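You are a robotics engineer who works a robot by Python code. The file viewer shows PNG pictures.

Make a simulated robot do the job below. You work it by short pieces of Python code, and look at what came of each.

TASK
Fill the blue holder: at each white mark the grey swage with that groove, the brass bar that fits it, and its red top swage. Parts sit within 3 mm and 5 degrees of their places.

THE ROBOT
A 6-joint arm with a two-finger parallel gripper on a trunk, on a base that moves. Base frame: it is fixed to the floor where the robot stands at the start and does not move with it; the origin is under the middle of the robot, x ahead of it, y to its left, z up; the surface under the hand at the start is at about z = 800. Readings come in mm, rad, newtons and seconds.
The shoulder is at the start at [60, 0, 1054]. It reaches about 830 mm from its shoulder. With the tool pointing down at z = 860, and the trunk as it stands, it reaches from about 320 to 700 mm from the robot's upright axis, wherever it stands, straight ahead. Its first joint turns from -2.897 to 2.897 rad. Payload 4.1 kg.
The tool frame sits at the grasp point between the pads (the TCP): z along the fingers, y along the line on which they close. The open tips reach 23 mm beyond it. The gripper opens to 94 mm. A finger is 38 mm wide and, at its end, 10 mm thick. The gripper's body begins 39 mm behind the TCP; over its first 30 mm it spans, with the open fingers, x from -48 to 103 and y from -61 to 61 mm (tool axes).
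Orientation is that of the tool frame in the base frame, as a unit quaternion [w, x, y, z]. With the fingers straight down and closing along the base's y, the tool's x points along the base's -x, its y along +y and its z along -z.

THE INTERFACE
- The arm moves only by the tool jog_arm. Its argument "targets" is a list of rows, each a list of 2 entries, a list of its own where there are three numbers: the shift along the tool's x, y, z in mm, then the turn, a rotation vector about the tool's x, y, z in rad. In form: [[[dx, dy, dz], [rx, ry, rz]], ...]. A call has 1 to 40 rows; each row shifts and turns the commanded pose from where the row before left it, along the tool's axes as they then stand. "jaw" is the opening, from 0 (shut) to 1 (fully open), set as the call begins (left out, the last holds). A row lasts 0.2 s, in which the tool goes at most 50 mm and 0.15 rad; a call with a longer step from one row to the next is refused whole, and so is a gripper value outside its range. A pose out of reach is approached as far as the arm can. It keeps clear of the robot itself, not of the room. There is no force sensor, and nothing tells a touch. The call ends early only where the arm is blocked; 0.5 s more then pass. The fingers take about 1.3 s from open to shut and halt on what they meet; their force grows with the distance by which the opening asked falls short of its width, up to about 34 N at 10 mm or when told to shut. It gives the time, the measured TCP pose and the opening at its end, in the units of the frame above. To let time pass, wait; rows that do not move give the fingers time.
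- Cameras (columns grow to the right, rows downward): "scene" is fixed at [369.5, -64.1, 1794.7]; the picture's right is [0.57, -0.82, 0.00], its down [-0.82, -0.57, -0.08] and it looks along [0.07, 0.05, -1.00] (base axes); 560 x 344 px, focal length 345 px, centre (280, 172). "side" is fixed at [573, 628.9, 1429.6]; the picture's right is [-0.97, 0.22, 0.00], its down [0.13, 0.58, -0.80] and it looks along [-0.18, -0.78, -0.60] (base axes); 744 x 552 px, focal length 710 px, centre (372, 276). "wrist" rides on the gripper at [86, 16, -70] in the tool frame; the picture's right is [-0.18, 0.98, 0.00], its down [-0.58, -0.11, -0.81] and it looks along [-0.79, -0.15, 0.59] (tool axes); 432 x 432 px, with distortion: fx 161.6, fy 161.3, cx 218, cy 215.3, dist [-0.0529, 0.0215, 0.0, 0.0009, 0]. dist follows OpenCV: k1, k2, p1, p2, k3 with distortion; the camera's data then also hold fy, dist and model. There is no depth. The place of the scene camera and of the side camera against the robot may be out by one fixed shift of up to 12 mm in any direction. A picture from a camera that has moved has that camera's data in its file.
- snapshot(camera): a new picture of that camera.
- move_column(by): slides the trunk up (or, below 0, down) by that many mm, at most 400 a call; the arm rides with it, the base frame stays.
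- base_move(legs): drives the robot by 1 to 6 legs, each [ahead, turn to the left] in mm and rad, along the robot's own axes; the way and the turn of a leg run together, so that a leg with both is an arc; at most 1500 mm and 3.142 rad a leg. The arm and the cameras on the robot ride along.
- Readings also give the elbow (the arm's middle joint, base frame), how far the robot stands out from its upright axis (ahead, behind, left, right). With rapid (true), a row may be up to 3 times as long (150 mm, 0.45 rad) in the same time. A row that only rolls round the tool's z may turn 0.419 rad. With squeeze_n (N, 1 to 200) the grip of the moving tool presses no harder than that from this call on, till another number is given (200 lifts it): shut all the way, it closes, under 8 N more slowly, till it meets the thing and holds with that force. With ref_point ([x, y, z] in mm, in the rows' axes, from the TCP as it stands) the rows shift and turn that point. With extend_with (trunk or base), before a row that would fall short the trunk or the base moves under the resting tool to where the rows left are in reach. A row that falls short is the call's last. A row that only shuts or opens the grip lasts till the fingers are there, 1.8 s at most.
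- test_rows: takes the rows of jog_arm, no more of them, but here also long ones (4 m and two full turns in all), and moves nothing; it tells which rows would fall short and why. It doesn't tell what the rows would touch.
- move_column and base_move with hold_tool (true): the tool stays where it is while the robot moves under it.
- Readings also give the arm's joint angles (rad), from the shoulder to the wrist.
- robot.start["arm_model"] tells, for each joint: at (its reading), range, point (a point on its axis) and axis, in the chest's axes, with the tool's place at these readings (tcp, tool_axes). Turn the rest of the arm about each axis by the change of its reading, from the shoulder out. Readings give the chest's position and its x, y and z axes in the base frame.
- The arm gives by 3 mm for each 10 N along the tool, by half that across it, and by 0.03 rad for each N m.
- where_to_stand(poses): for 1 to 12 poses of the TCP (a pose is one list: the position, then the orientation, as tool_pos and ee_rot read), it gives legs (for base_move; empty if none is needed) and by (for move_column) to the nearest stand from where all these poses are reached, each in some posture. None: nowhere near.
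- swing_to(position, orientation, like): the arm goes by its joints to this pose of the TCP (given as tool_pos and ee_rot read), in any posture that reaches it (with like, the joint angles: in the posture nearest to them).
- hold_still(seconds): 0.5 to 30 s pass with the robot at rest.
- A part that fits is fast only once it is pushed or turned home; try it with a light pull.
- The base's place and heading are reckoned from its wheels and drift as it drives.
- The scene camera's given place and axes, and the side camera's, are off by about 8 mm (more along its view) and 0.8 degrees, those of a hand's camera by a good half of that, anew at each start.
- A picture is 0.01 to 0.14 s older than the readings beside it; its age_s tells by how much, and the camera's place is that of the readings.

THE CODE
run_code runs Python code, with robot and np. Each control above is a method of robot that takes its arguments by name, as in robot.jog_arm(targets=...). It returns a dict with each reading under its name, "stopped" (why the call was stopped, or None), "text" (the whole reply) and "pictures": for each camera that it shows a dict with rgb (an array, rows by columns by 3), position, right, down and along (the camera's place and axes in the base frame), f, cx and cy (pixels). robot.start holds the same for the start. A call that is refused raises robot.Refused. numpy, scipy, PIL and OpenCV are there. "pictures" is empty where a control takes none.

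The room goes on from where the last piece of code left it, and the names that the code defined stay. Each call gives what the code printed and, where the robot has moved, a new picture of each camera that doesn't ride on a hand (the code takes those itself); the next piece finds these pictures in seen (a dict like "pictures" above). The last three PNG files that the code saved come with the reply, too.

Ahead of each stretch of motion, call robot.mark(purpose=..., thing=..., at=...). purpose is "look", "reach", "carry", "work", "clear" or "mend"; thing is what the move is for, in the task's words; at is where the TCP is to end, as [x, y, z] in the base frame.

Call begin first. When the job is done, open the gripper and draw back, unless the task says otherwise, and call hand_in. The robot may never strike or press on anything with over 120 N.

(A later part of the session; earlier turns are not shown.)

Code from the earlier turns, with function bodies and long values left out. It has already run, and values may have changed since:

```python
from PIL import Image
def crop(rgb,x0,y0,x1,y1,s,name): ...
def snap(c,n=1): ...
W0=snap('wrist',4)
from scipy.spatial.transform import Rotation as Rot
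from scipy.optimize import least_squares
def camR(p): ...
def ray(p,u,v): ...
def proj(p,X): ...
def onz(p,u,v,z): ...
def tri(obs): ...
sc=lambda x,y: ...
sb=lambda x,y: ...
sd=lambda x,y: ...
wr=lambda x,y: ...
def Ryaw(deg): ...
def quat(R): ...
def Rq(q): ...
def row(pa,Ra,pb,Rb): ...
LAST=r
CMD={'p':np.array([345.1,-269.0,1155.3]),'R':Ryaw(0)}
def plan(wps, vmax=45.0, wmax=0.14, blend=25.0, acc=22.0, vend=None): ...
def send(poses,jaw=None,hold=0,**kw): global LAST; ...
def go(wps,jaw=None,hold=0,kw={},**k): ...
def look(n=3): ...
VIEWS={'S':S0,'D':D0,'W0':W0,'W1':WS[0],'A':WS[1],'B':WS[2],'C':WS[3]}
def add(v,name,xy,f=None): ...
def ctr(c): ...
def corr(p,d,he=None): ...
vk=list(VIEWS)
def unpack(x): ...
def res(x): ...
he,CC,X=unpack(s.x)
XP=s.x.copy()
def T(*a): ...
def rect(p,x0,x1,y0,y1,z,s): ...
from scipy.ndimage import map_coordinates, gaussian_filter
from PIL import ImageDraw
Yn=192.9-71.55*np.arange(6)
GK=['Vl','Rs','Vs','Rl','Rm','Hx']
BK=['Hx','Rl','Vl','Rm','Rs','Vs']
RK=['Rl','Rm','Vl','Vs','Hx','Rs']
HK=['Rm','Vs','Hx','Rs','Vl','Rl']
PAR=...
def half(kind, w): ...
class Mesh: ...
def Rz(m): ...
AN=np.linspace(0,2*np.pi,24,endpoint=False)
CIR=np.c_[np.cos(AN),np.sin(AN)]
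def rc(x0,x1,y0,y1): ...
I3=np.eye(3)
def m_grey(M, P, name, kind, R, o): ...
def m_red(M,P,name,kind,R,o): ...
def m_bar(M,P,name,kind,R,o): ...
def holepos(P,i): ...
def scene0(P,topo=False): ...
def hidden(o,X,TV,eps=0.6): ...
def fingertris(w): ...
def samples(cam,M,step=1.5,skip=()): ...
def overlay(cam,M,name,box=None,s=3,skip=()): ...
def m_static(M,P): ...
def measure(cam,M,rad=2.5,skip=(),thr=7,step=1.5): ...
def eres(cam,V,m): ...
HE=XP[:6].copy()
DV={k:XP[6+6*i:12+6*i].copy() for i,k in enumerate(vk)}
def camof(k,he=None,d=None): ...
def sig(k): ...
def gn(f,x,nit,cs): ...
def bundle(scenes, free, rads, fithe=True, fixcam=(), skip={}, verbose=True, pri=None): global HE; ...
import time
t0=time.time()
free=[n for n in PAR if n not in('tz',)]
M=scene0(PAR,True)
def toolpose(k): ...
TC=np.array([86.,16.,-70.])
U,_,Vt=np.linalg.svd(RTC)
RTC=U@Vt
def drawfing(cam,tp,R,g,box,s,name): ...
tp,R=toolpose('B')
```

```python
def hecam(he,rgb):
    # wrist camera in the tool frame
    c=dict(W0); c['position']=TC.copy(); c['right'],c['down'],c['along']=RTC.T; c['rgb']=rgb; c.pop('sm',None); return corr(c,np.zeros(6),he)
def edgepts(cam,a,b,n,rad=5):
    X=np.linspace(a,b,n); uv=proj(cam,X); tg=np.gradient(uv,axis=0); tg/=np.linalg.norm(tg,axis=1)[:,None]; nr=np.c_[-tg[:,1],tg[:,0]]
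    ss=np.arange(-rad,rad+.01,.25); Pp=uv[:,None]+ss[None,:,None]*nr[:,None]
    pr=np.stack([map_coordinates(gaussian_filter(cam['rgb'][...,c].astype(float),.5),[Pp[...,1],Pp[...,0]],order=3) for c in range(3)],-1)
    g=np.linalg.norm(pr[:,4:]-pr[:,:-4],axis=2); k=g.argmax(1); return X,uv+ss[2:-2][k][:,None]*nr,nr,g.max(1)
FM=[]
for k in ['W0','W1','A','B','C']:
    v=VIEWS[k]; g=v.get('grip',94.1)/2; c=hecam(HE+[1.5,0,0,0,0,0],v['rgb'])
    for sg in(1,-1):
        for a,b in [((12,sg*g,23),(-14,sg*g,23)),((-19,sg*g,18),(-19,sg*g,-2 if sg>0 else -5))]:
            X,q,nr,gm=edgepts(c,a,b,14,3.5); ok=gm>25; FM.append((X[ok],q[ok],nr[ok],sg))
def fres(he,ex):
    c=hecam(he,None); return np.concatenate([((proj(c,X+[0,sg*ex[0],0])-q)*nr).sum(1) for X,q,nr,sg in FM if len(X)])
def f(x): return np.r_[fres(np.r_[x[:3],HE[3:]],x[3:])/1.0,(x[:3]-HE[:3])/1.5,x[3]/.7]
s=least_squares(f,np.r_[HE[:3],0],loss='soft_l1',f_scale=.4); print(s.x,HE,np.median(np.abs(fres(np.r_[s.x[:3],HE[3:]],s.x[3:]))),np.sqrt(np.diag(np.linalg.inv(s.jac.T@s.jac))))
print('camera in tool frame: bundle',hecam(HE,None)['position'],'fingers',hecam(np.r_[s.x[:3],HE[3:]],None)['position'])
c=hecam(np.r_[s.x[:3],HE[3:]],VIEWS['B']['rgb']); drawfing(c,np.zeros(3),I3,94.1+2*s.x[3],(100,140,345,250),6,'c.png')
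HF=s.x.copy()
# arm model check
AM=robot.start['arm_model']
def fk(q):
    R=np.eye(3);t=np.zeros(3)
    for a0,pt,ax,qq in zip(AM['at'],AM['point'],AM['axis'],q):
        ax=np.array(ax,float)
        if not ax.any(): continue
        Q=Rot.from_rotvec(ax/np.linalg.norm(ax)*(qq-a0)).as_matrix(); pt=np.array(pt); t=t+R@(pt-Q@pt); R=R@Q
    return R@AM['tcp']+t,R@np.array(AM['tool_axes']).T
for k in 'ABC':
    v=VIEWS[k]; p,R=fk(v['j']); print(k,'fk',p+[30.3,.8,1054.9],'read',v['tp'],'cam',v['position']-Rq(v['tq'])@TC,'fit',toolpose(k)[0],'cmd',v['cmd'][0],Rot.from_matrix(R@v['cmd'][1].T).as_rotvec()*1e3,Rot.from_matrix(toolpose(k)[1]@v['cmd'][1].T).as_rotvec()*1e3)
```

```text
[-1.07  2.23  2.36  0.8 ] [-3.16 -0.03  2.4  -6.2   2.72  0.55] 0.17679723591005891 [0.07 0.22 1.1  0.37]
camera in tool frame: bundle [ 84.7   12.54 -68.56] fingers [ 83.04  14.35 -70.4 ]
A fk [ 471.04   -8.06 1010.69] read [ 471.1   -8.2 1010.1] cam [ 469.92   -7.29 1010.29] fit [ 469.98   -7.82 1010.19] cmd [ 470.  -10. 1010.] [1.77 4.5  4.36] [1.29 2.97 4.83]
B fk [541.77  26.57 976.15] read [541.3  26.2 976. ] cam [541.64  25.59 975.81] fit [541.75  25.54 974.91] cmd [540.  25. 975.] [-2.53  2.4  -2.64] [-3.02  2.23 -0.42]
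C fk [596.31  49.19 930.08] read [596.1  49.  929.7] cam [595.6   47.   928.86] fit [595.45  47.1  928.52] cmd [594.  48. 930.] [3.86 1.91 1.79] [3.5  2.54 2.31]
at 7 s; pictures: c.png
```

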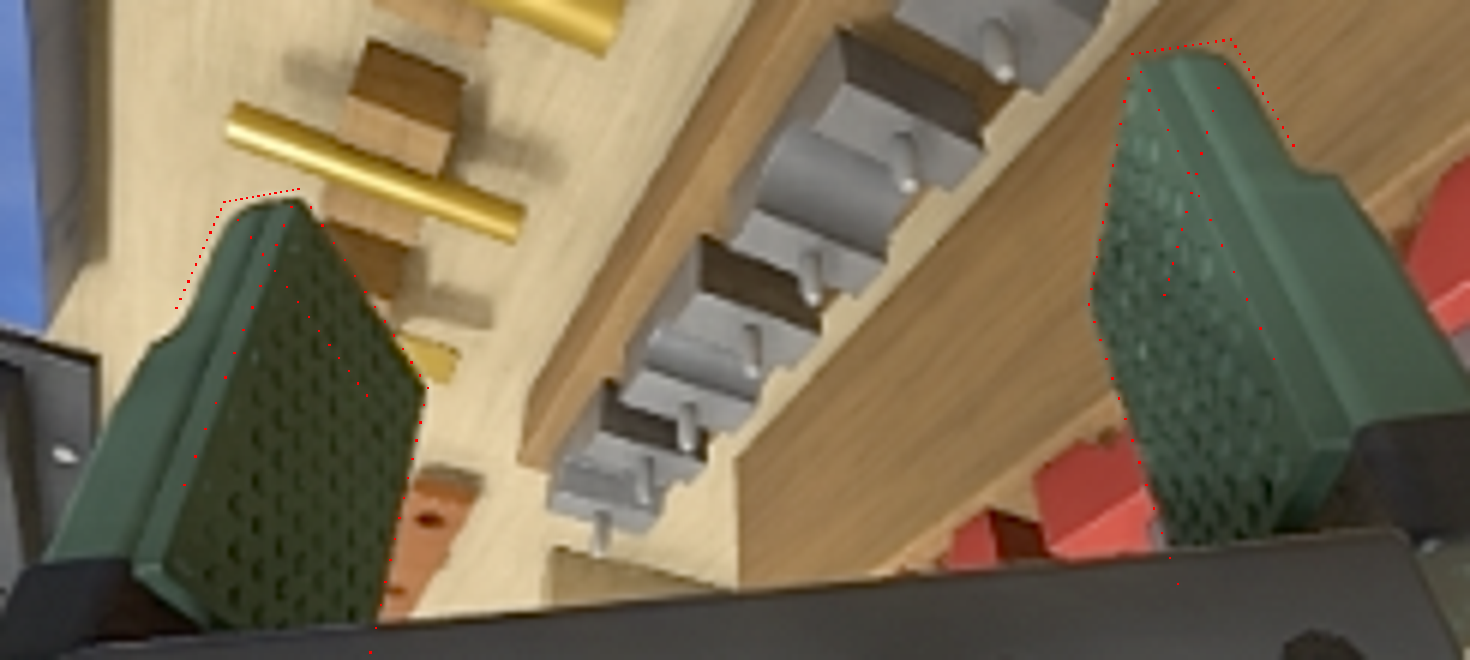

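```python
CH=np.array([30.3,.8,1054.9])
def best(r):
    p,R=fk(r['joint angles']); U,_,Vt=np.linalg.svd(R*.6+.4*Rq(r['ee_rot'])); return .55*(p+np.array(r['chest position']))+.45*np.array(r['tool_pos']),U@Vt
def renom(v,ch=CH):
    p,R=fk(v['j']); 
    if 'raw' not in v: v['raw']=(v['position'].copy(),camR(v).copy())
    U,_,Vt=np.linalg.svd(R*.5+.25*Rq(v['tq'])+.25*v['raw'][1]@RTC.T); R=U@Vt
    p=.5*(p+ch)+.35*v['tp']+.15*(v['raw'][0]-R@TC); v['bp'],v['bR']=p,R
    v['position']=p+R@TC; v['right'],v['down'],v['along']=(R@RTC).T
for k in 'ABC': renom(VIEWS[k])
def sig(k): return np.array([10,10,10,12,12,12] if 'dist' not in VIEWS[k] else [1.5,1.5,.8,2,2,2] if k in('W0','W1') else [.35,.35,.35,1.,1.,1.],float)
def bundle(scenes,free,rads,fithe=True,fixcam=(),skip={},verbose=True,pri=None,step=1.5):
    global HE
    ks=list(scenes); kf=[k for k in ks if k not in fixcam]; fs=list({id(f):f for f in scenes.values()}.values()); P0_=np.array([PAR[n] for n in free])
    for rad in rads:
        Ms={id(f):f(PAR,True) for f in fs}; ms={k:measure(camof(k),Ms[id(scenes[k])],rad,skip=skip.get(k,()),step=step) for k in ks}
        nf=len(free); cache={}
        def f(x):
            key=x[:nf].tobytes()
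            if key not in cache:
                P=dict(PAR);P.update(zip(free,x[:nf])); cache.clear(); cache[key]={id(g):g(P).V for g in fs}
            Vs=cache[key]; he=x[-6:] if fithe else HE; r=[];pr=[(x[:nf]-P0_)/np.array([30. if n[-1] in 'pab' and n[0].isupper() else 6. for n in free])] if nf else []
            for k in ks:
                d=x[nf+6*kf.index(k):nf+6*kf.index(k)+6] if k in kf else DV[k]
                r.append(eres(camof(k,he,d),Vs[id(scenes[k])],ms[k])*ms[k]['w']/0.8)
                if k in kf: pr.append(d/sig(k))
            if fithe: pr.append(he/[3,3,3,6,6,6]); pr.append(np.clip(fres(he,[.6]),-3,3)/5.)
            if pri: pr.append(np.array([(x[free.index(n)]-m_)/s_ for n,(m_,s_) in pri.items()]))
            r=np.concatenate(r); return np.concatenate([r]+pr),len(r)
        x=np.concatenate([[PAR[n] for n in free]]+[DV[k] for k in kf]+([HE] if fithe else []))
        x,sd_=gn(f,x,1,0.35*rad/1.5)
        PAR.update(zip(free,x[:nf]))
        for a,k in enumerate(kf): DV[k]=x[nf+6*a:nf+6*a+6].copy()
        if fithe: HE=x[-6:].copy()
    if verbose:
        print(' '.join(f'{n}={PAR[n]:.2f}' +(f'({s_:.1f})' if len(free)<20 else '') for n,s_ in zip(free,sd_)))
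        if fithe: print('HE',HE,sd_[-6:],hecam(HE,None)['position'])
        for k in ks:
            e=eres(camof(k),scenes[k](PAR).V,ms[k]); print(k,DV[k],'n',len(e),'med|r|',np.median(np.abs(e)).round(2))
    return ms
# keep the fitted camera poses as the starting point
for k in 'ABC':
    v=VIEWS[k]; old=dict(v); old['position']=v['raw'][0]; old['right'],old['down'],old['along']=v['raw'][1].T
    a=corr(old,DV[k]); DV[k]=np.r_[a['position']-v['position'],Rot.from_matrix(camR(a)@camR(v).T).as_rotvec()*1e3]
free=[n for n in PAR if n not in('tz','kh','pinh')]
ms=bundle({k:scene0 for k in vk},free,[2,1.5,1.5,1.5])
```

```text
hx=384.18 hy=14.20 hpsi=-0.73 hz=833.88 pitch=70.89 hs=17.49 hf=69.65 hb=29.74 hl=214.54 gl=39.51 gw=53.49 gt=23.90 grz=833.00 pin=19.79 pinr=2.82 rt=23.94 rrz=898.93 rl=39.58 rw=53.83 kr=9.62 rhr=3.60 grx0=573.98 grx1=633.71 rrx0=668.72 rrx1=738.09 rry0=-200.37 rry1=228.96 bl=79.46 wVl=13.19 wVs=8.89 wRl=13.14 wRm=9.75 wRs=6.72 wHx=11.76 bVl=12.49 bVs=8.34 bRl=12.48 bRm=8.94 bRs=4.91 bHx=11.36 G0x=604.12 G0y=191.23 G0p=0.45 R0x=700.92 R0y=192.61 R0p=7.61 B0x=499.43 B0y=191.29 B0z=826.74 B0p=-0.42 G1x=604.10 G1y=120.40 G1p=-1.39 R1x=694.12 R1y=120.52 R1p=3.20 B1x=499.13 B1y=120.36 B1z=827.50 B1p=2.12 G2x=604.04 G2y=49.46 G2p=0.41 R2x=694.03 R2y=49.44 R2p=-2.04 B2x=499.09 B2y=49.93 B2z=826.83 B2p=-1.22 G3x=603.97 G3y=-21.47 G3p=2.14 R3x=693.87 R3y=-21.32 R3p=-1.59 B3x=499.10 B3y=-21.50 B3z=827.50 B3p=0.78 G4x=603.94 G4y=-92.50 G4p=0.28 R4x=693.79 R4y=-92.36 R4p=-1.42 B4x=499.12 B4y=-91.05 B4z=827.41 B4p=4.24 G5x=603.86 G5y=-163.51 G5p=-1.44 R5x=693.70 R5y=-163.30 R5p=-4.39 B5x=499.12 B5y=-163.70 B5z=827.18 B5p=-0.88 hsy=25.34
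HE [-0.97  1.8   2.7  -6.63  0.95  1.67] [0.38 0.64 0.59 0.82 1.86 1.43] [ 82.99  14.45 -69.85]
S [12.09 -9.88  1.82  0.54  2.82 -2.45] n 2652 med|r| 0.17
D [  3.14 -10.48  -8.57   2.01   2.2   -1.21] n 5405 med|r| 0.15
W0 [ 1.25  1.25  0.95  2.63 -2.08 -0.74] n 1203 med|r| 0.18
W1 [ 0.29  1.26  0.56  2.27 -0.2  -1.47] n 1297 med|r| 0.2
A [-0.15 -0.24  0.33 -0.61 -0.   -0.6 ] n 1763 med|r| 0.2
B [ 0.14 -0.08 -0.36  0.26  0.35  0.82] n 1841 med|r| 0.16
C [-0.26  0.16 -0.34  0.16  0.73  0.09] n 1867 med|r| 0.16
at 7 s; pictures: none, as the robot has not moved
```

```python
RD=Ryaw(-90)
OFF=np.array([1.6,1.2,0.2])
def view(name,n=3):
    w=look(n); renom(w,np.array(LAST['chest position'])); VIEWS[name]=w; DV[name]=np.zeros(6); return w
def sview(name,n=3):
    VIEWS[name]=snap('side',n); DV[name]=DV['D'].copy(); return VIEWS[name]
g=np.array([PAR['G2x'],PAR['G2y'],859.5])
r=go([(g-OFF+[0,0,45],RD),(g-OFF,RD)],jaw=0.62,vmax=30,acc=14,blend=12)
print(best(r)[0]-g)
w=view('g2a'); 
def fit(k,scene,free=(),rads=(3,2,1.5),**kw): return bundle({k:scene},list(free),list(rads),fithe=False,**kw)
fit('g2a',scene0); print(toolpose('g2a')[0]-g)
overlay(camof('g2a'),scene0(PAR,True),'a.png')
```

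```text
t 8.4 cmd [602.44  48.26 859.3 ] meas [604.1, 47.3, 859.0] err [ 1.66 -0.96 -0.3 ] rot err(mrad) [4.24 1.41 2.83] grip 58.0 stopped None chest [30.4, 0.8, 1054.9]
[ 0.5  -1.43 -0.16]

g2a [ 0.02  0.06 -0.54  0.56  0.73 -0.24] n 1104 med|r| 0.26
[ 0.33 -1.54 -0.96]
at 8 s; pictures: scene, side, a.png
```

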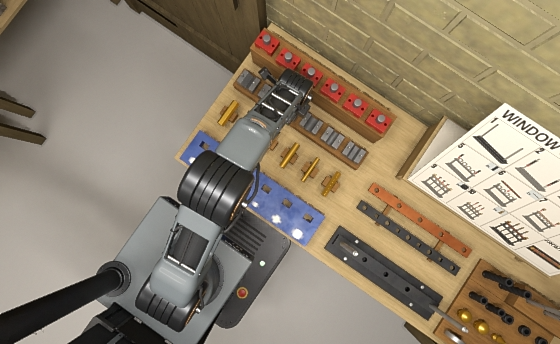

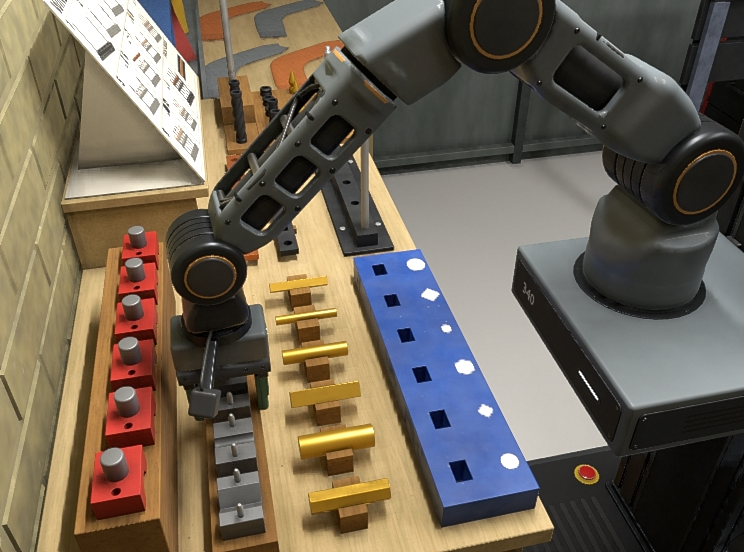

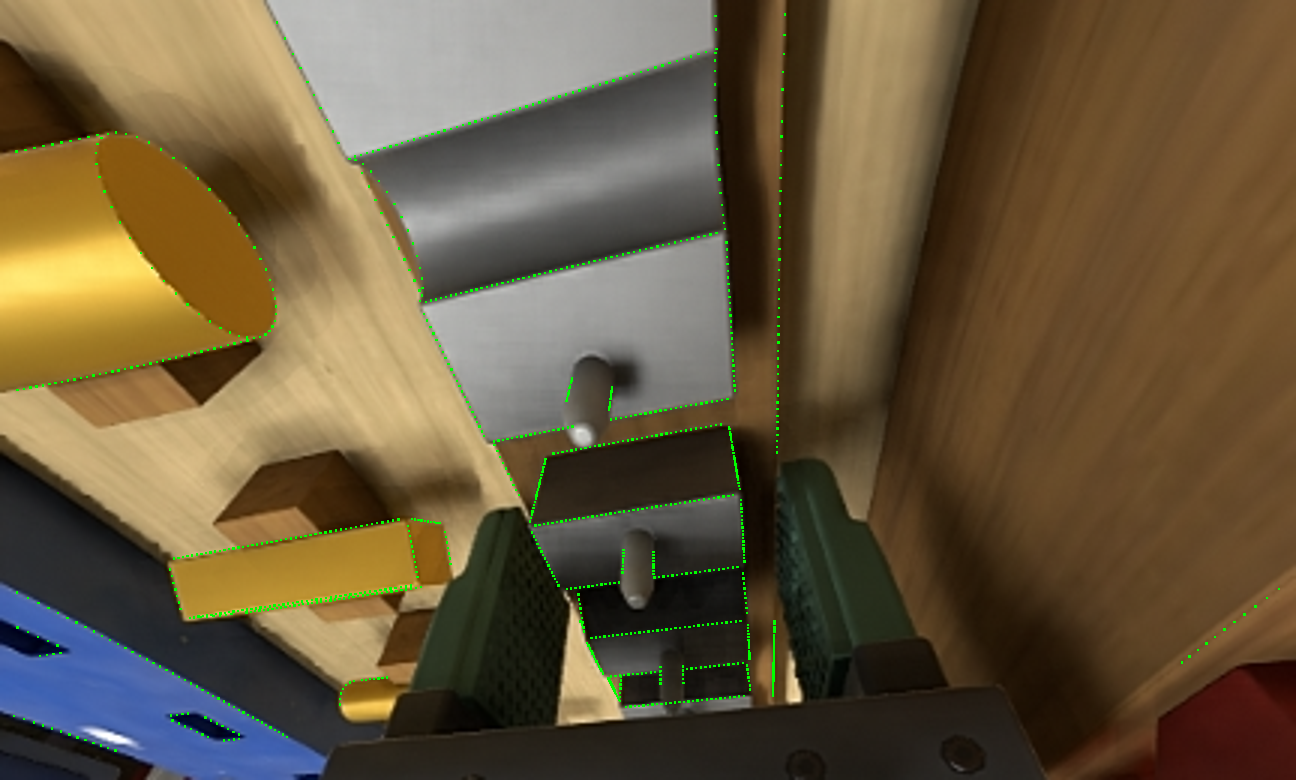

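```python
PAR0=dict(PAR)
for i in range(6):
    PAR.update({f'G{i}z':PAR['grz'],f'R{i}z':PAR['rrz']})
    for c in 'GRB': PAR.update({f'{c}{i}a':0.,f'{c}{i}b':0.})
def ppose(P,n): return np.array([P[n+'x'],P[n+'y'],P[n+'z']]),Rot.from_rotvec(np.array([P[n+'a'],P[n+'b'],P[n+'p']])*1e-3).as_matrix()
def setpose(n,p,R):
    a=Rot.from_matrix(R).as_rotvec()*1e3; PAR.update({n+'x':p[0],n+'y':p[1],n+'z':p[2],n+'a':a[0],n+'b':a[1],n+'p':a[2]})
def scene1(P,topo=False):
    M=Mesh(topo); m_static(M,P)
    for i in range(6):
        for c,fn,K in(('G',m_grey,GK),('R',m_red,RK),('B',m_bar,BK)):
            o,R=ppose(P,f'{c}{i}'); fn(M,P,f'{c}{i}',K[i],R,o)
    M.V=np.vstack(M.V); return M
def six(n): return [n+c for c in 'xyzabp']
def close(**kw): return send([],jaw=0,hold=1,**kw)
r=close()
tp,tR=best(r); o,R=ppose(PAR,'G2'); INH=(tR.T@(o-tp),tR.T@R); print('in hand',INH[0])
w=view('g2b')
robot.mark(purpose="carry",thing="grey swage with the small V groove",at=[384,120,860])
h=holepos(PAR,1); c0=CMD['p'].copy()
tgt=h+[0,0,48]-RD@INH[0]-[1.5,0.5,0]
r=go([(c0+[0,0,75],RD),(np.r_[tgt[0]+40,tgt[1],c0[2]+75],RD),(tgt,RD)],blend=25)
w=view('g2c'); d=sview('g2cD')
tp,tR=w['bp'],w['bR']; setpose('G2',tp+tR@INH[0],tR@INH[1])
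overlay(camof('g2c'),scene1(PAR,True),'a.png'); overlay(camof('g2cD'),scene1(PAR,True),'b.png',box=(360,280,540,480),s=6)
crop(VIEWS['g2b']['rgb'],0,0,432,260,3,'c.png')
```

```text
t 9.6 cmd [602.44  48.26 859.3 ] meas [603.8, 47.6, 859.3] err [ 1.36 -0.66  0.  ] rot err(mrad) [ 0.  0. -0.] grip 39.9 stopped None chest [30.3, 0.7, 1054.9]
in hand [ 1.27 -0.38 26.6 ]
t 11.8 cmd [383.14 118.77 908.48] meas [385.4, 117.8, 908.5] err [ 2.26 -0.97  0.02] rot err(mrad) [ 0.  0. -0.] grip 39.9 stopped None chest [30.4, 0.9, 1054.9]
at 12 s; pictures: scene, side, a.png, b.png, c.png
```

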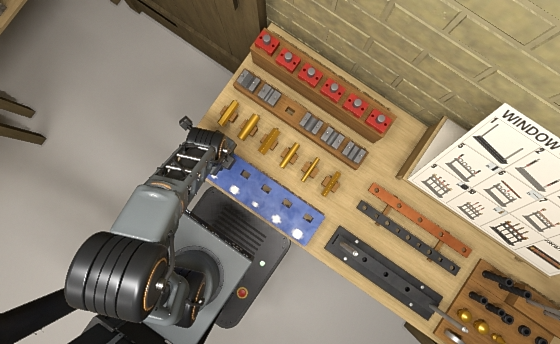

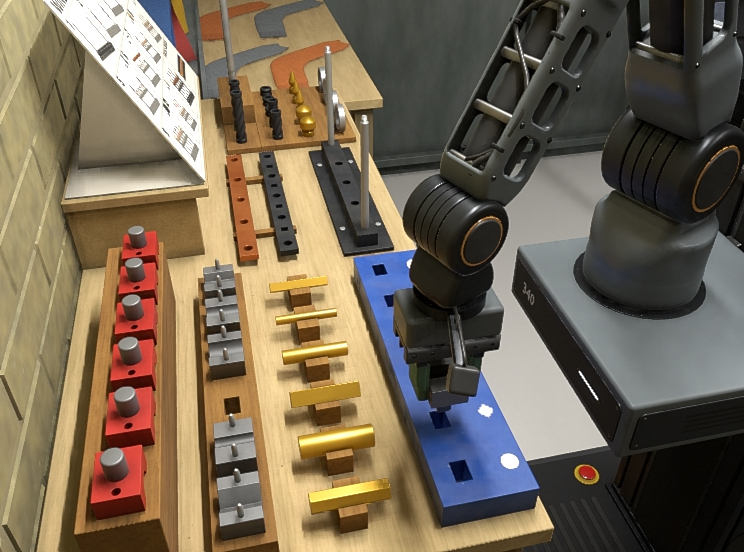

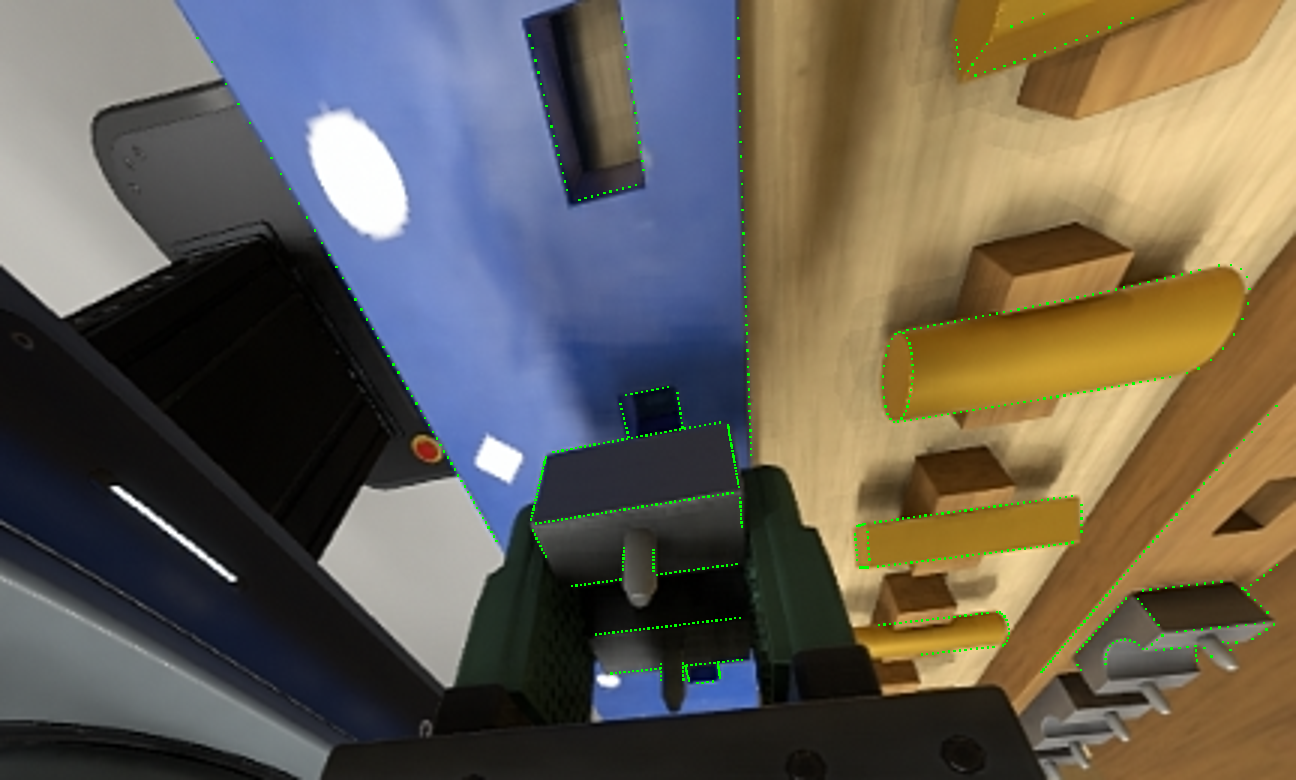

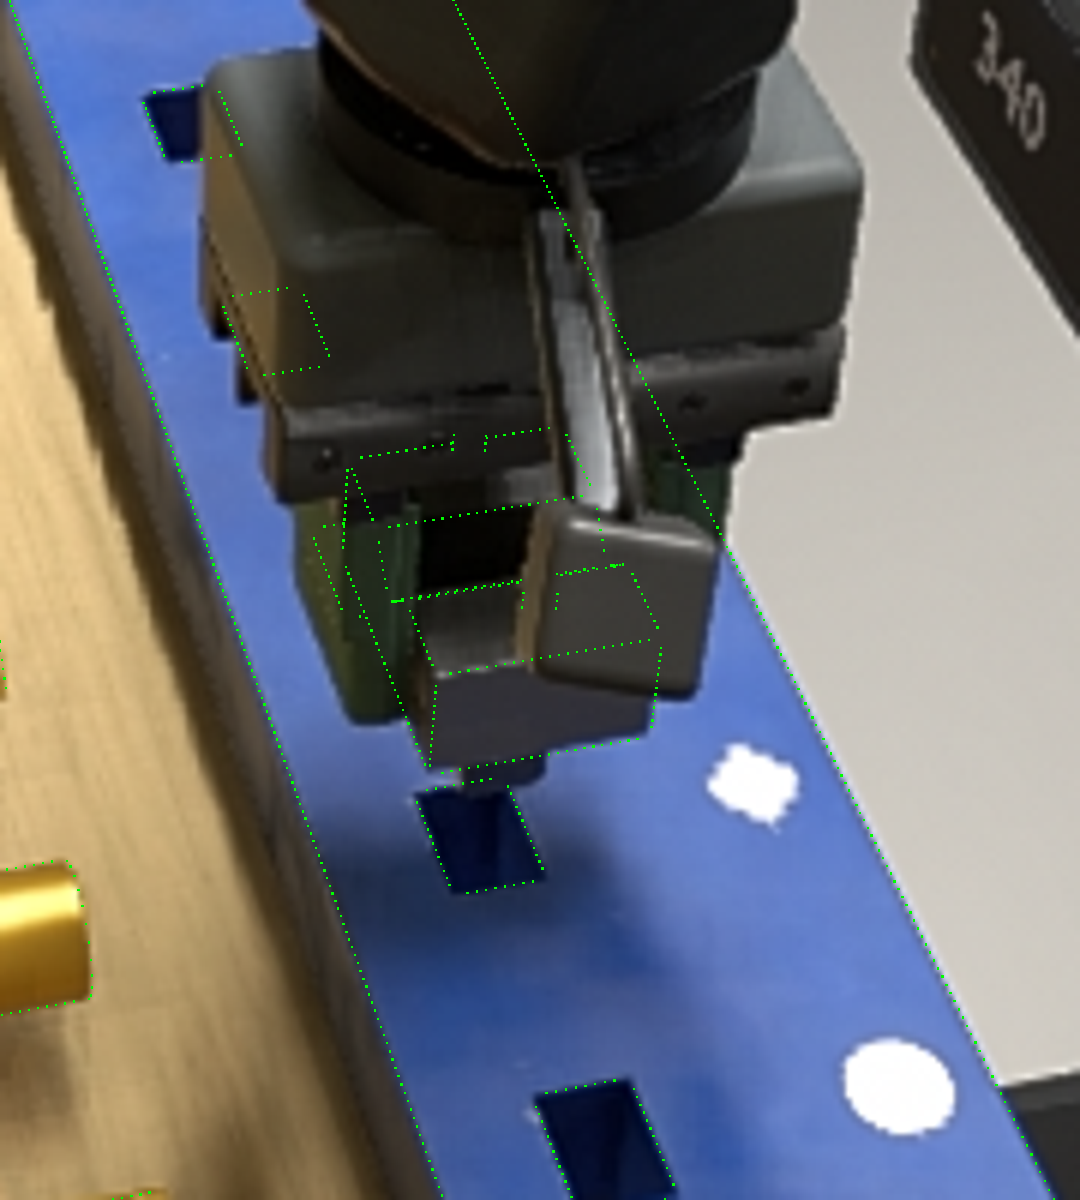

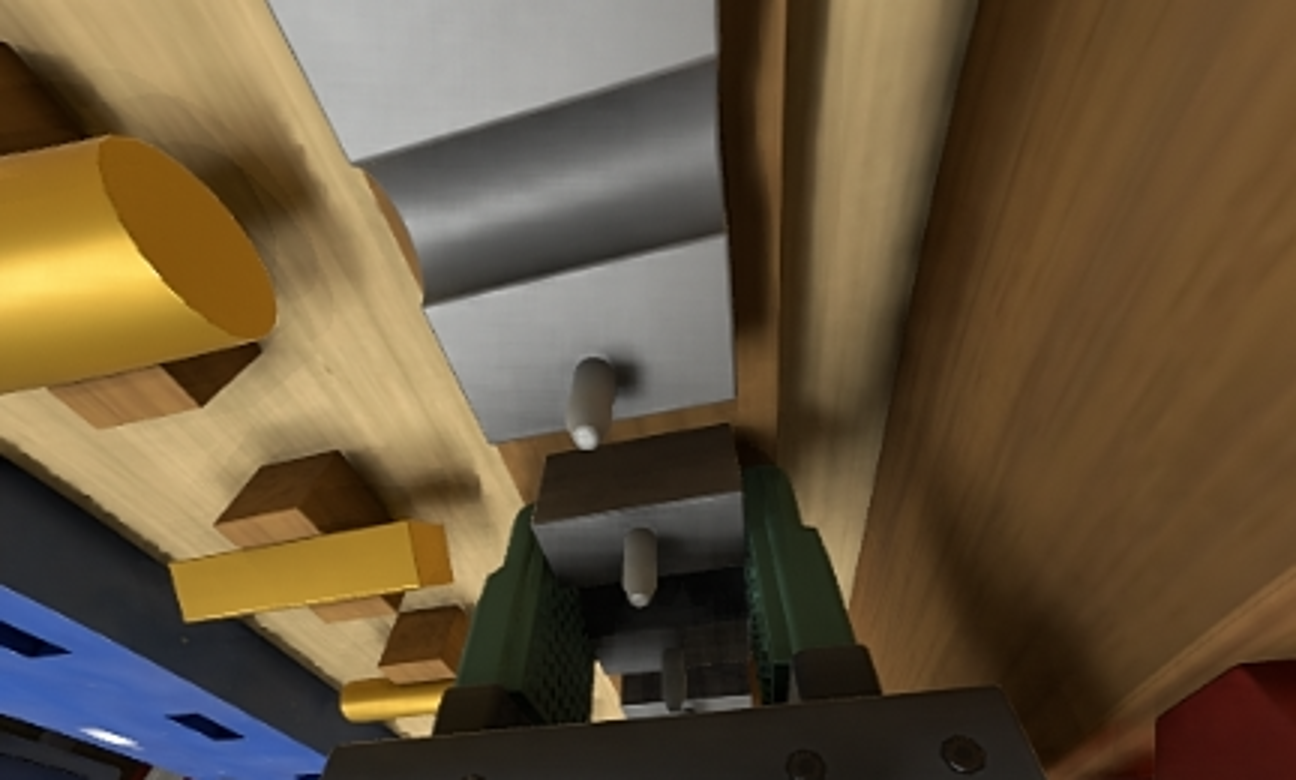

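```python
fit('g2c',scene1,six('G2'))
o,R=ppose(PAR,'G2'); print('part-hole',o-h,'shank tip',o+R@[0,0,-28]-h, 'tool',toolpose('g2c')[0],VIEWS['g2c']['bp'])
for L in (20,24,28,32): print(L,(proj(camof('g2cD'),[o+R@[7,11,-L],o+R@[-7,11,-L]])+.5-[360,280])*6)
fit('g2b',scene0,[]) ; print(toolpose('g2b')[0],VIEWS['g2b']['bp'])
overlay(camof('g2c'),scene1(PAR,True),'a.png',box=(140,0,300,240),s=5)
print(LAST['text'])
```

```text
G2x=385.27(0.3) G2y=120.78(0.2) G2z=883.90(0.3) G2a=-13.31(4.5) G2b=2.88(8.1) G2p=-0.39(6.3)
g2c [ 0.25  0.34  0.51  0.1  -0.07  0.29] n 912 med|r| 0.23
part-hole [ 1.01  0.25 50.02] shank tip [ 0.93 -0.13 22.02] tool [385.27 119.24 909.51] [384.98 118.9  909.01]
20 [[464.57 773.14]
 [540.79 759.79]]
24 [[463.24 788.62]
 [539.22 775.26]]
28 [[461.92 803.99]
 [537.66 790.62]]
32 [[460.61 819.26]
 [536.11 805.89]]

g2b [-0.16  0.1  -0.51  0.3   0.32 -0.04] n 792 med|r| 0.24
[604.09  48.2  858.9 ] [604.28  48.07 859.43]
time: 11.8
tool_pos: [385.4, 117.8, 908.5]
ee_rot: [0.0, 0.707, 0.707, 0.0]
grip_width: 39.9
joint angles: [-0.384, 0.227, 0.0, 2.346, -0.002, 0.567, 1.955]
elbow: [188.1, 37.7, 1349.8]
joints allow a turn about the tool's z of: [1.047, -4.887]
trunk travel left (down, up): [-484.0, 106.0]
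robot x, y, heading: [27.7, 0.9, -0.001]
stands out: [410.0, 255.0, 276.0, 268.0]
chest position: [30.4, 0.9, 1054.9]
chest axes: [[1.0, -0.0004, -0.0001], [0.0004, 1.0, -0.0002], [0.0001, 0.0002, 1.0]]
at 12 s; pictures: a.png
```

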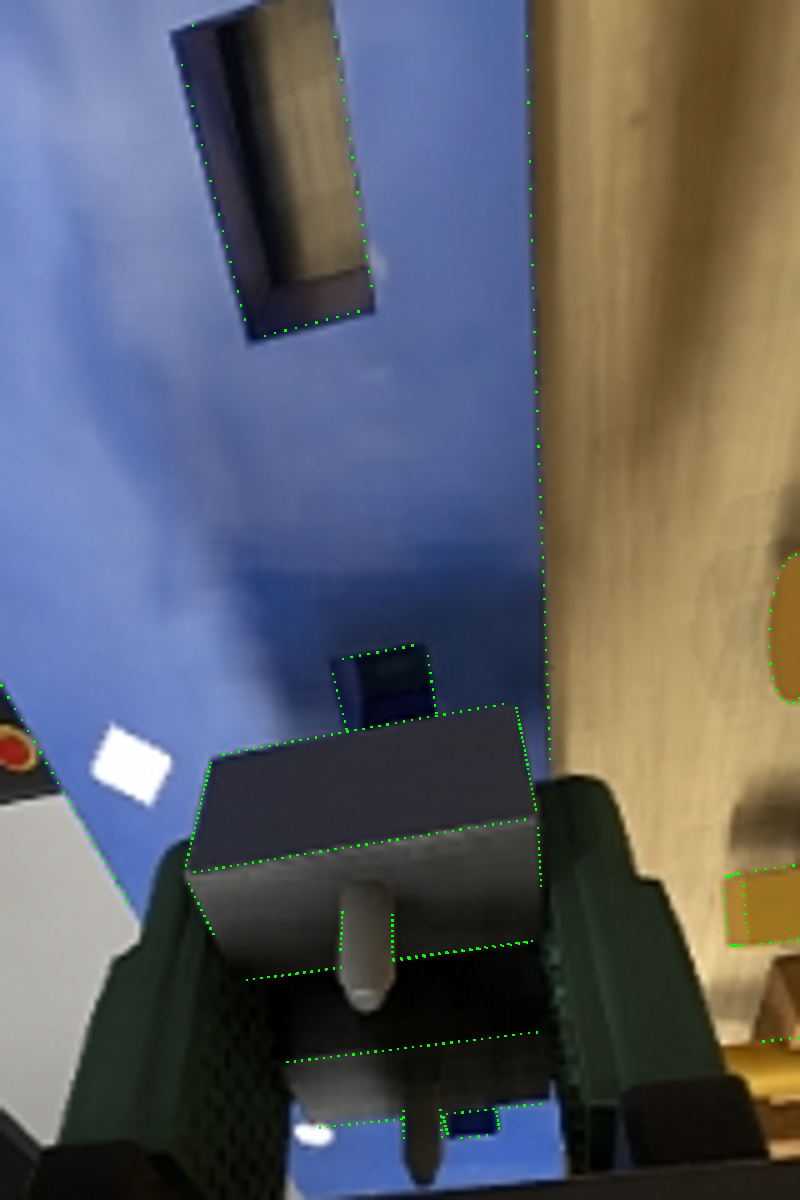

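```python
c0=CMD['p']+[-.85,-.1,0]; e0=best(LAST)[0]-CMD['p']
r=go([(c0+[0,0,-14],RD),(c0+[0,0,-31],RD)],vmax=14,acc=10,blend=4)
e=best(r)[0]-CMD['p']; print('err',e,'before',e0)
if e[2]-e0[2]<1.5:
    r=go([(c0+[0,0,-49.6],RD)],vmax=12,acc=10); print('err',best(r)[0]-CMD['p'])
w=view('g2d'); tp,tR=w['bp'],w['bR']; setpose('G2',tp+tR@INH[0],tR@INH[1]); print(ppose(PAR,'G2')[0]-h)
fit('g2d',scene1,six('G2')); print(ppose(PAR,'G2')[0]-h)
overlay(camof('g2d'),scene1(PAR,True),'a.png')
```

```text
t 13.0 cmd [382.29 118.67 877.48] meas [384.1, 118.3, 876.6] err [ 1.81 -0.37 -0.88] rot err(mrad) [0.   0.   1.41] grip 39.9 stopped None chest [30.3, 0.8, 1054.9]
err [ 1.89  0.56 -0.02] before [2.07 0.1  0.61]
t 13.8 cmd [382.29 118.67 858.88] meas [382.4, 119.1, 859.9] err [0.11 0.43 1.02] rot err(mrad) [-1.41  1.41 -0.  ] grip 39.9 stopped None chest [30.5, 0.9, 1054.9]
err [0.93 0.61 1.06]
[-1.47 -0.21 -0.62]
G2x=383.81(0.2) G2y=121.03(0.3) G2z=834.37(0.3) G2a=-14.26(4.5) G2b=2.54(7.7) G2p=2.39(5.0)
g2d [ 0.42  0.46  0.13  0.18 -0.91  0.39] n 746 med|r| 0.33
[-0.45  0.5   0.49]
at 14 s; pictures: scene, side, a.png
```

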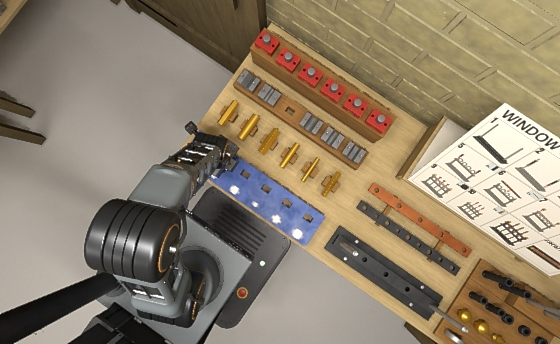

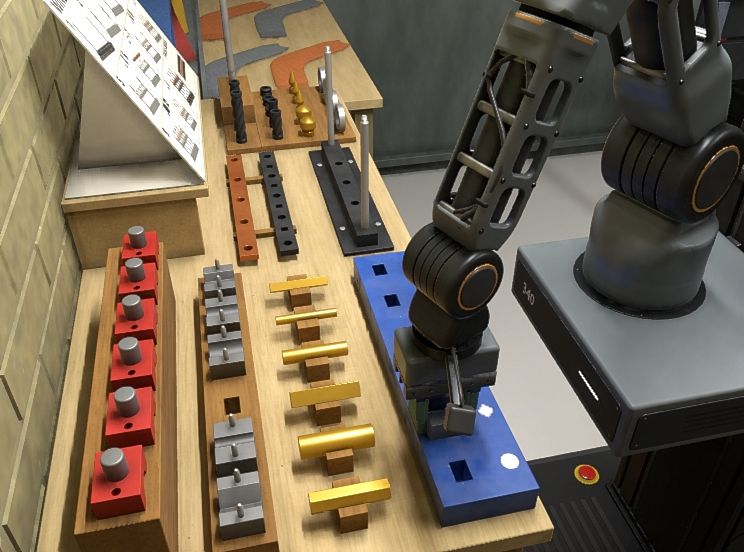

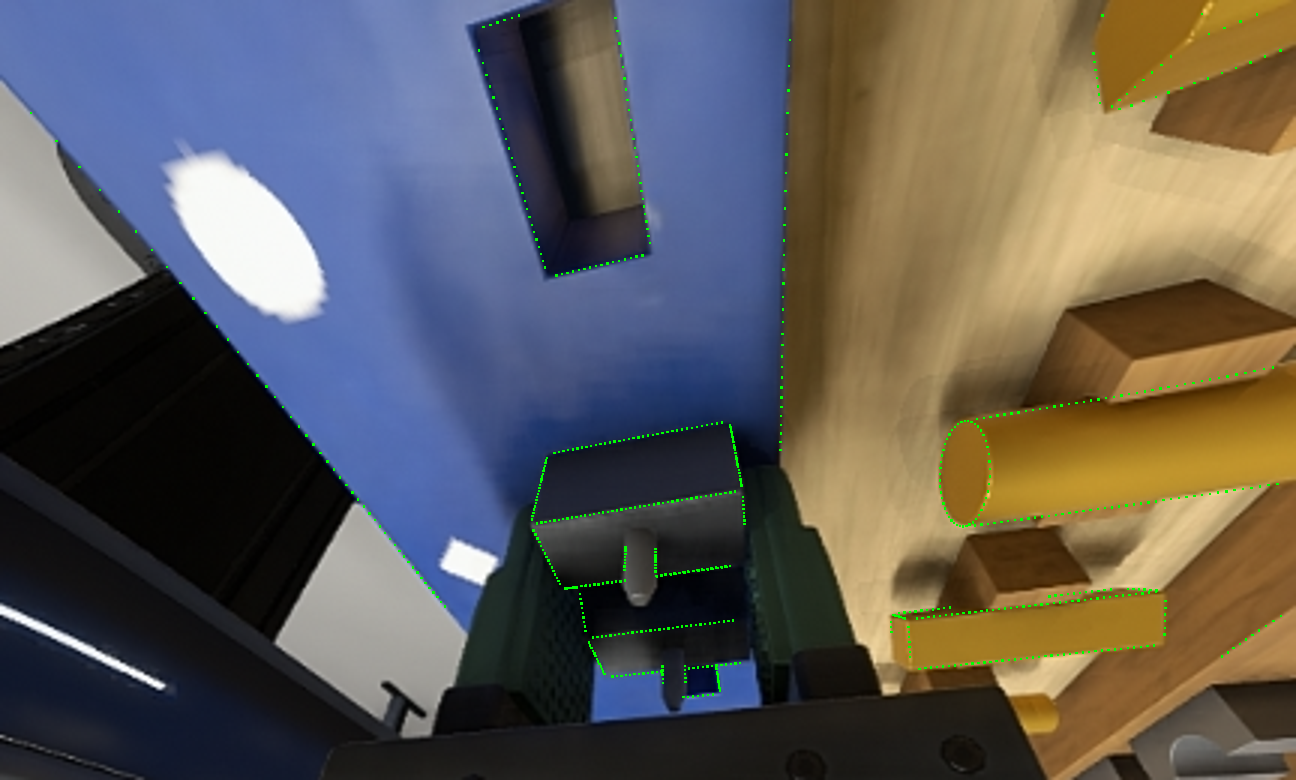

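```python
OFF=np.array([1.6,0.3,0.2])
def opening(j): return send([],jaw=j,hold=1)
def arc(dst,zt,up=None,dn=None,**k):
    c=CMD['p'].copy(); dst=np.array(dst,float)
    return [(np.r_[c[:2],zt],RD),(np.r_[dst[:2],zt],RD),(dst,RD)]
def seg(wps,blends,v=45.,vs=None,acc=18.,fin=None):
    # rounded polyline with its own blend per corner; slower over the last stretch
    P=[CMD['p'].copy()]+[np.array(w,float) for w in wps]; pts=[P[0]]
    for i in range(1,len(P)-1):
        a,b=P[i-1]-P[i],P[i+1]-P[i]; bi,bo=blends[i-1] if isinstance(blends[i-1],tuple) else (blends[i-1],)*2
        A=P[i]+a/np.linalg.norm(a)*min(bi,np.linalg.norm(a)*(1 if i==1 else .5)); B=P[i]+b/np.linalg.norm(b)*min(bo,np.linalg.norm(b)*(1 if i==len(P)-2 else .5))
        pts+=[(1-t)**2*A+2*t*(1-t)*P[i]+t*t*B for t in np.linspace(0,1,20)]
    pts=np.array(pts+[P[-1]]); S=np.r_[0,np.cumsum(np.linalg.norm(np.diff(pts,axis=0),axis=1)+1e-9)]; T_=S[-1]; fin=fin or acc*.6
    for N in range(1,100):
        vv=np.array([min(v,acc*(k+0.6),fin*(N-k-0.4)) for k in range(N)])
        if vv.sum()>=T_: break
    ss=np.cumsum(vv)*T_/vv.sum()
    return [(np.array([np.interp(s,S,pts[:,k]) for k in range(3)]),RD) for s in ss]
def hop(dst,zt,jaw=None,bu=(25,40),bd=(40,25),**k):
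    c=CMD['p'].copy(); dst=np.array(dst,float)
    return send(seg([np.r_[c[:2],zt],np.r_[dst[:2],zt],dst],[bu,bd],**k),jaw)
NAME={'Vs':'small V','Vl':'large V','Rs':'small round','Rm':'medium round','Rl':'large round','Hx':'hexagon'}
def seat(n,i):
    setpose(n,holepos(PAR,i),I3)
def reach_grey(i):
    n=f'G{i}'; g=ppose(PAR,n)[0]+[0,0,26.8]
    robot.mark(purpose="reach",thing=f"grey swage with the {NAME[GK[i]]} groove",at=g.round().tolist())
    r=hop(g-OFF,925); assert r['stopped'] is None
    view(n+'a'); fit(n+'a',scene1,[n+'x',n+'y',n+'p']); print('tool-grasp',toolpose(n+'a')[0]-ppose(PAR,n)[0])
    overlay(camof(n+'a'),scene1(PAR,True),'a.png')
robot.mark(purpose="clear",thing="grey swage with the small V groove",at=[384,120,900])
opening(0.62); seat('G2',1)
reach_grey(0)
```

```text
t 14.6 cmd [382.29 118.67 858.88] meas [382.4, 119.2, 859.8] err [0.11 0.53 0.92] rot err(mrad) [0.   0.   1.41] grip 57.9 stopped None chest [30.3, 0.8, 1055.0]
t 17.2 cmd [602.52 190.93 859.6 ] meas [604.6, 189.6, 860.3] err [ 2.08 -1.33  0.7 ] rot err(mrad) [-1.41  1.41 -0.  ] grip 57.9 stopped None chest [30.3, 0.9, 1054.9]
G0x=603.95(0.1) G0y=191.06(0.1) G0p=-0.20(3.7)
G0a [-0.14  0.72 -0.1   0.98  0.44  1.1 ] n 960 med|r| 0.32
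tool-grasp [ 0.54  0.03 27.04]
at 17 s; pictures: scene, side, a.png
```

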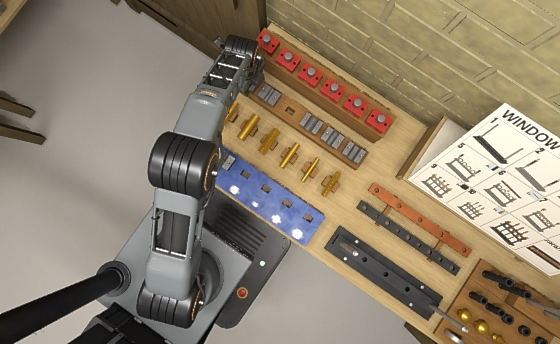

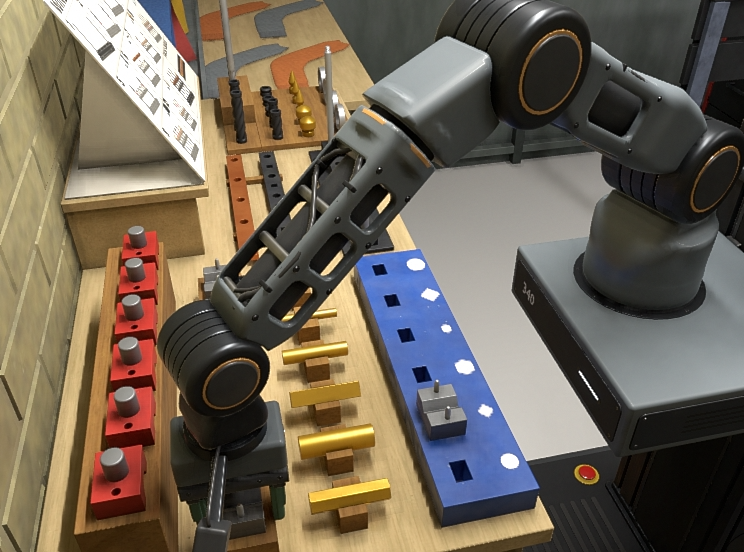

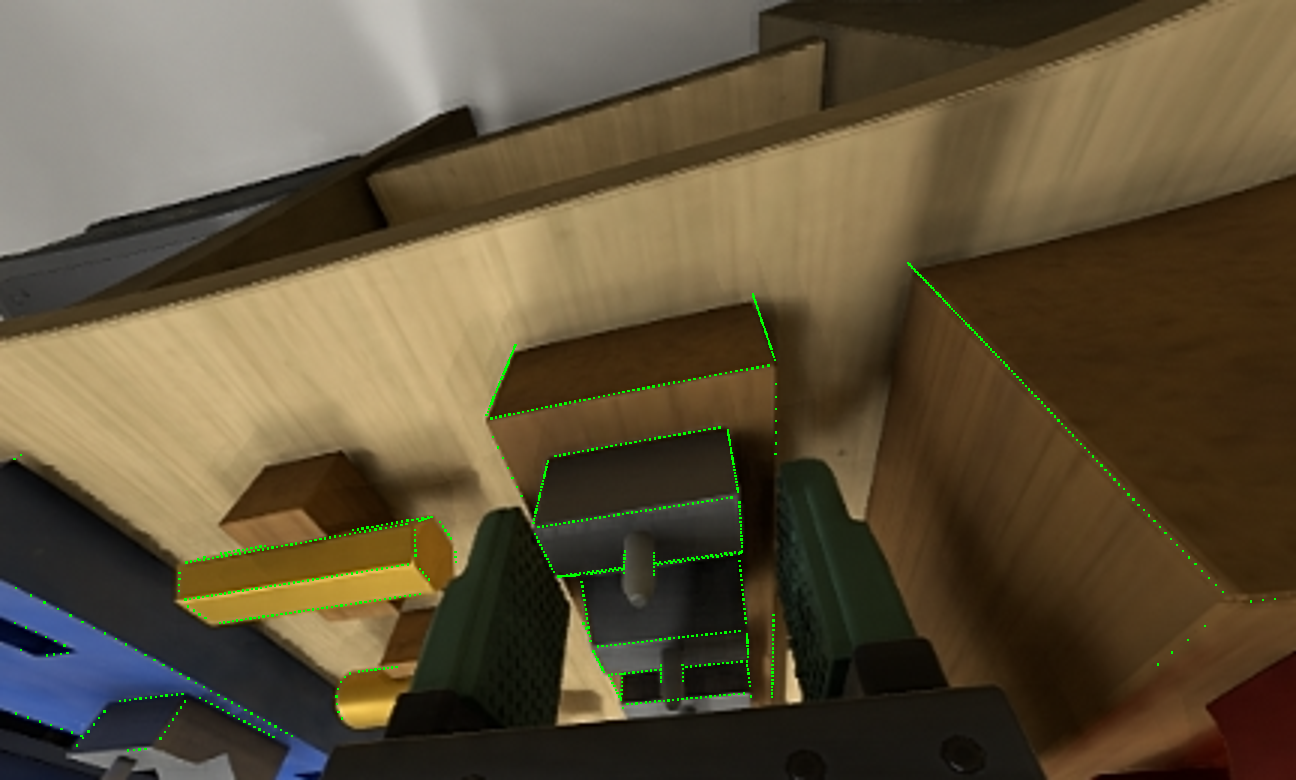

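```python
def grab(n,k,width,**kw):
    global INH
    tp,tR=toolpose(k); o,R=ppose(PAR,n); a=tR.T@(o-tp); Q=tR.T@R
    r=close(**kw); assert abs(r['grip_width']-width)<2.5, r['grip_width']
    a[1]=YC; rv=Rot.from_matrix(Q@RD).as_rotvec(); rv[0]=0;rv[2]=0; INH=(a,Rot.from_rotvec(rv).as_matrix()@RD.T); print('in hand',a,rv*1e3)
YC=-0.2
def held(n,k,sp=(.6,.5,.6,6,3,4),rads=(3,2,1.5),skip=()):
    w=view(k); setpose(n,w['bp']+w['bR']@INH[0],w['bR']@INH[1])
    fit(k,scene1,[],rads=(3,2),skip={k:(n,n+'pin',n+'k',n+'h')+tuple(skip)},verbose=False)
    tp,tR=toolpose(k); setpose(n,tp+tR@INH[0],tR@INH[1]); pred=ppose(PAR,n)[0]
    fit(k,scene1,six(n),rads=rads,pri={a:(PAR[a],s_) for a,s_ in zip(six(n),sp)},skip={k:skip})
    print('fit-pred',ppose(PAR,n)[0]-pred)
    return ppose(PAR,n)
def carry_grey(i):
    n=f'G{i}'; hi=HK.index(GK[i]); h=holepos(PAR,hi)
    grab(n,n+'a',40)
    robot.mark(purpose="carry",thing=f"grey swage with the {NAME[GK[i]]} groove",at=(h-RD@INH[0]).round().tolist())
    r=hop(h+[0,0,38]-RD@INH[0]-OFF,938,bu=(40,40),bd=(40,25)); assert r['stopped'] is None
    o,R=held(n,n+'c'); d=o+R@[0,0,-20]-h; print('shank-hole',d,'underside',o-h)
    overlay(camof(n+'c'),scene1(PAR,True),'a.png'); return d,(o-h)[2]
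def insert_grey(i,d,dz):
    n=f'G{i}'; hi=HK.index(GK[i]); h=holepos(PAR,hi)
    c0=CMD['p']-[d[0],d[1],0]
    r=send(seg([c0+[0,0,-6],c0+[0,0,-dz-1.0]],[3],v=13,acc=9,fin=8)); print('err',best(r)[0]-CMD['p'])
    o,R=held(n,n+'d'); print('seat',o-h); overlay(camof(n+'d'),scene1(PAR,True),'b.png'); return o-h
d,dz=carry_grey(0)
```

```text
t 18.8 cmd [602.52 190.93 859.6 ] meas [604.5, 189.7, 860.4] err [ 1.98 -1.23  0.8 ] rot err(mrad) [1.41 1.41 2.83] grip 39.8 stopped None chest [30.4, 0.8, 1054.9]
in hand [-0.04 -0.2  27.04] [ 0.   -0.52  0.  ]
t 21.9 cmd [382.7  -92.4  898.72] meas [385.8, -94.2, 898.7] err [ 3.1  -1.8  -0.02] rot err(mrad) [-1.41  1.41  2.83] grip 39.8 stopped None chest [30.6, 0.6, 1054.9]
G0x=386.10(0.1) G0y=-92.77(0.2) G0z=872.66(0.2) G0a=-1.53(3.3) G0b=1.69(2.7) G0p=1.36(3.1)
G0c [ 0.22  0.46  0.38 -0.18 -0.02 -0.42] n 854 med|r| 0.28
fit-pred [0.3  0.01 0.04]
shank-hole [ 1.96 -0.66 18.78] underside [ 2.   -0.63 38.78]
at 22 s; pictures: scene, side, a.png
```

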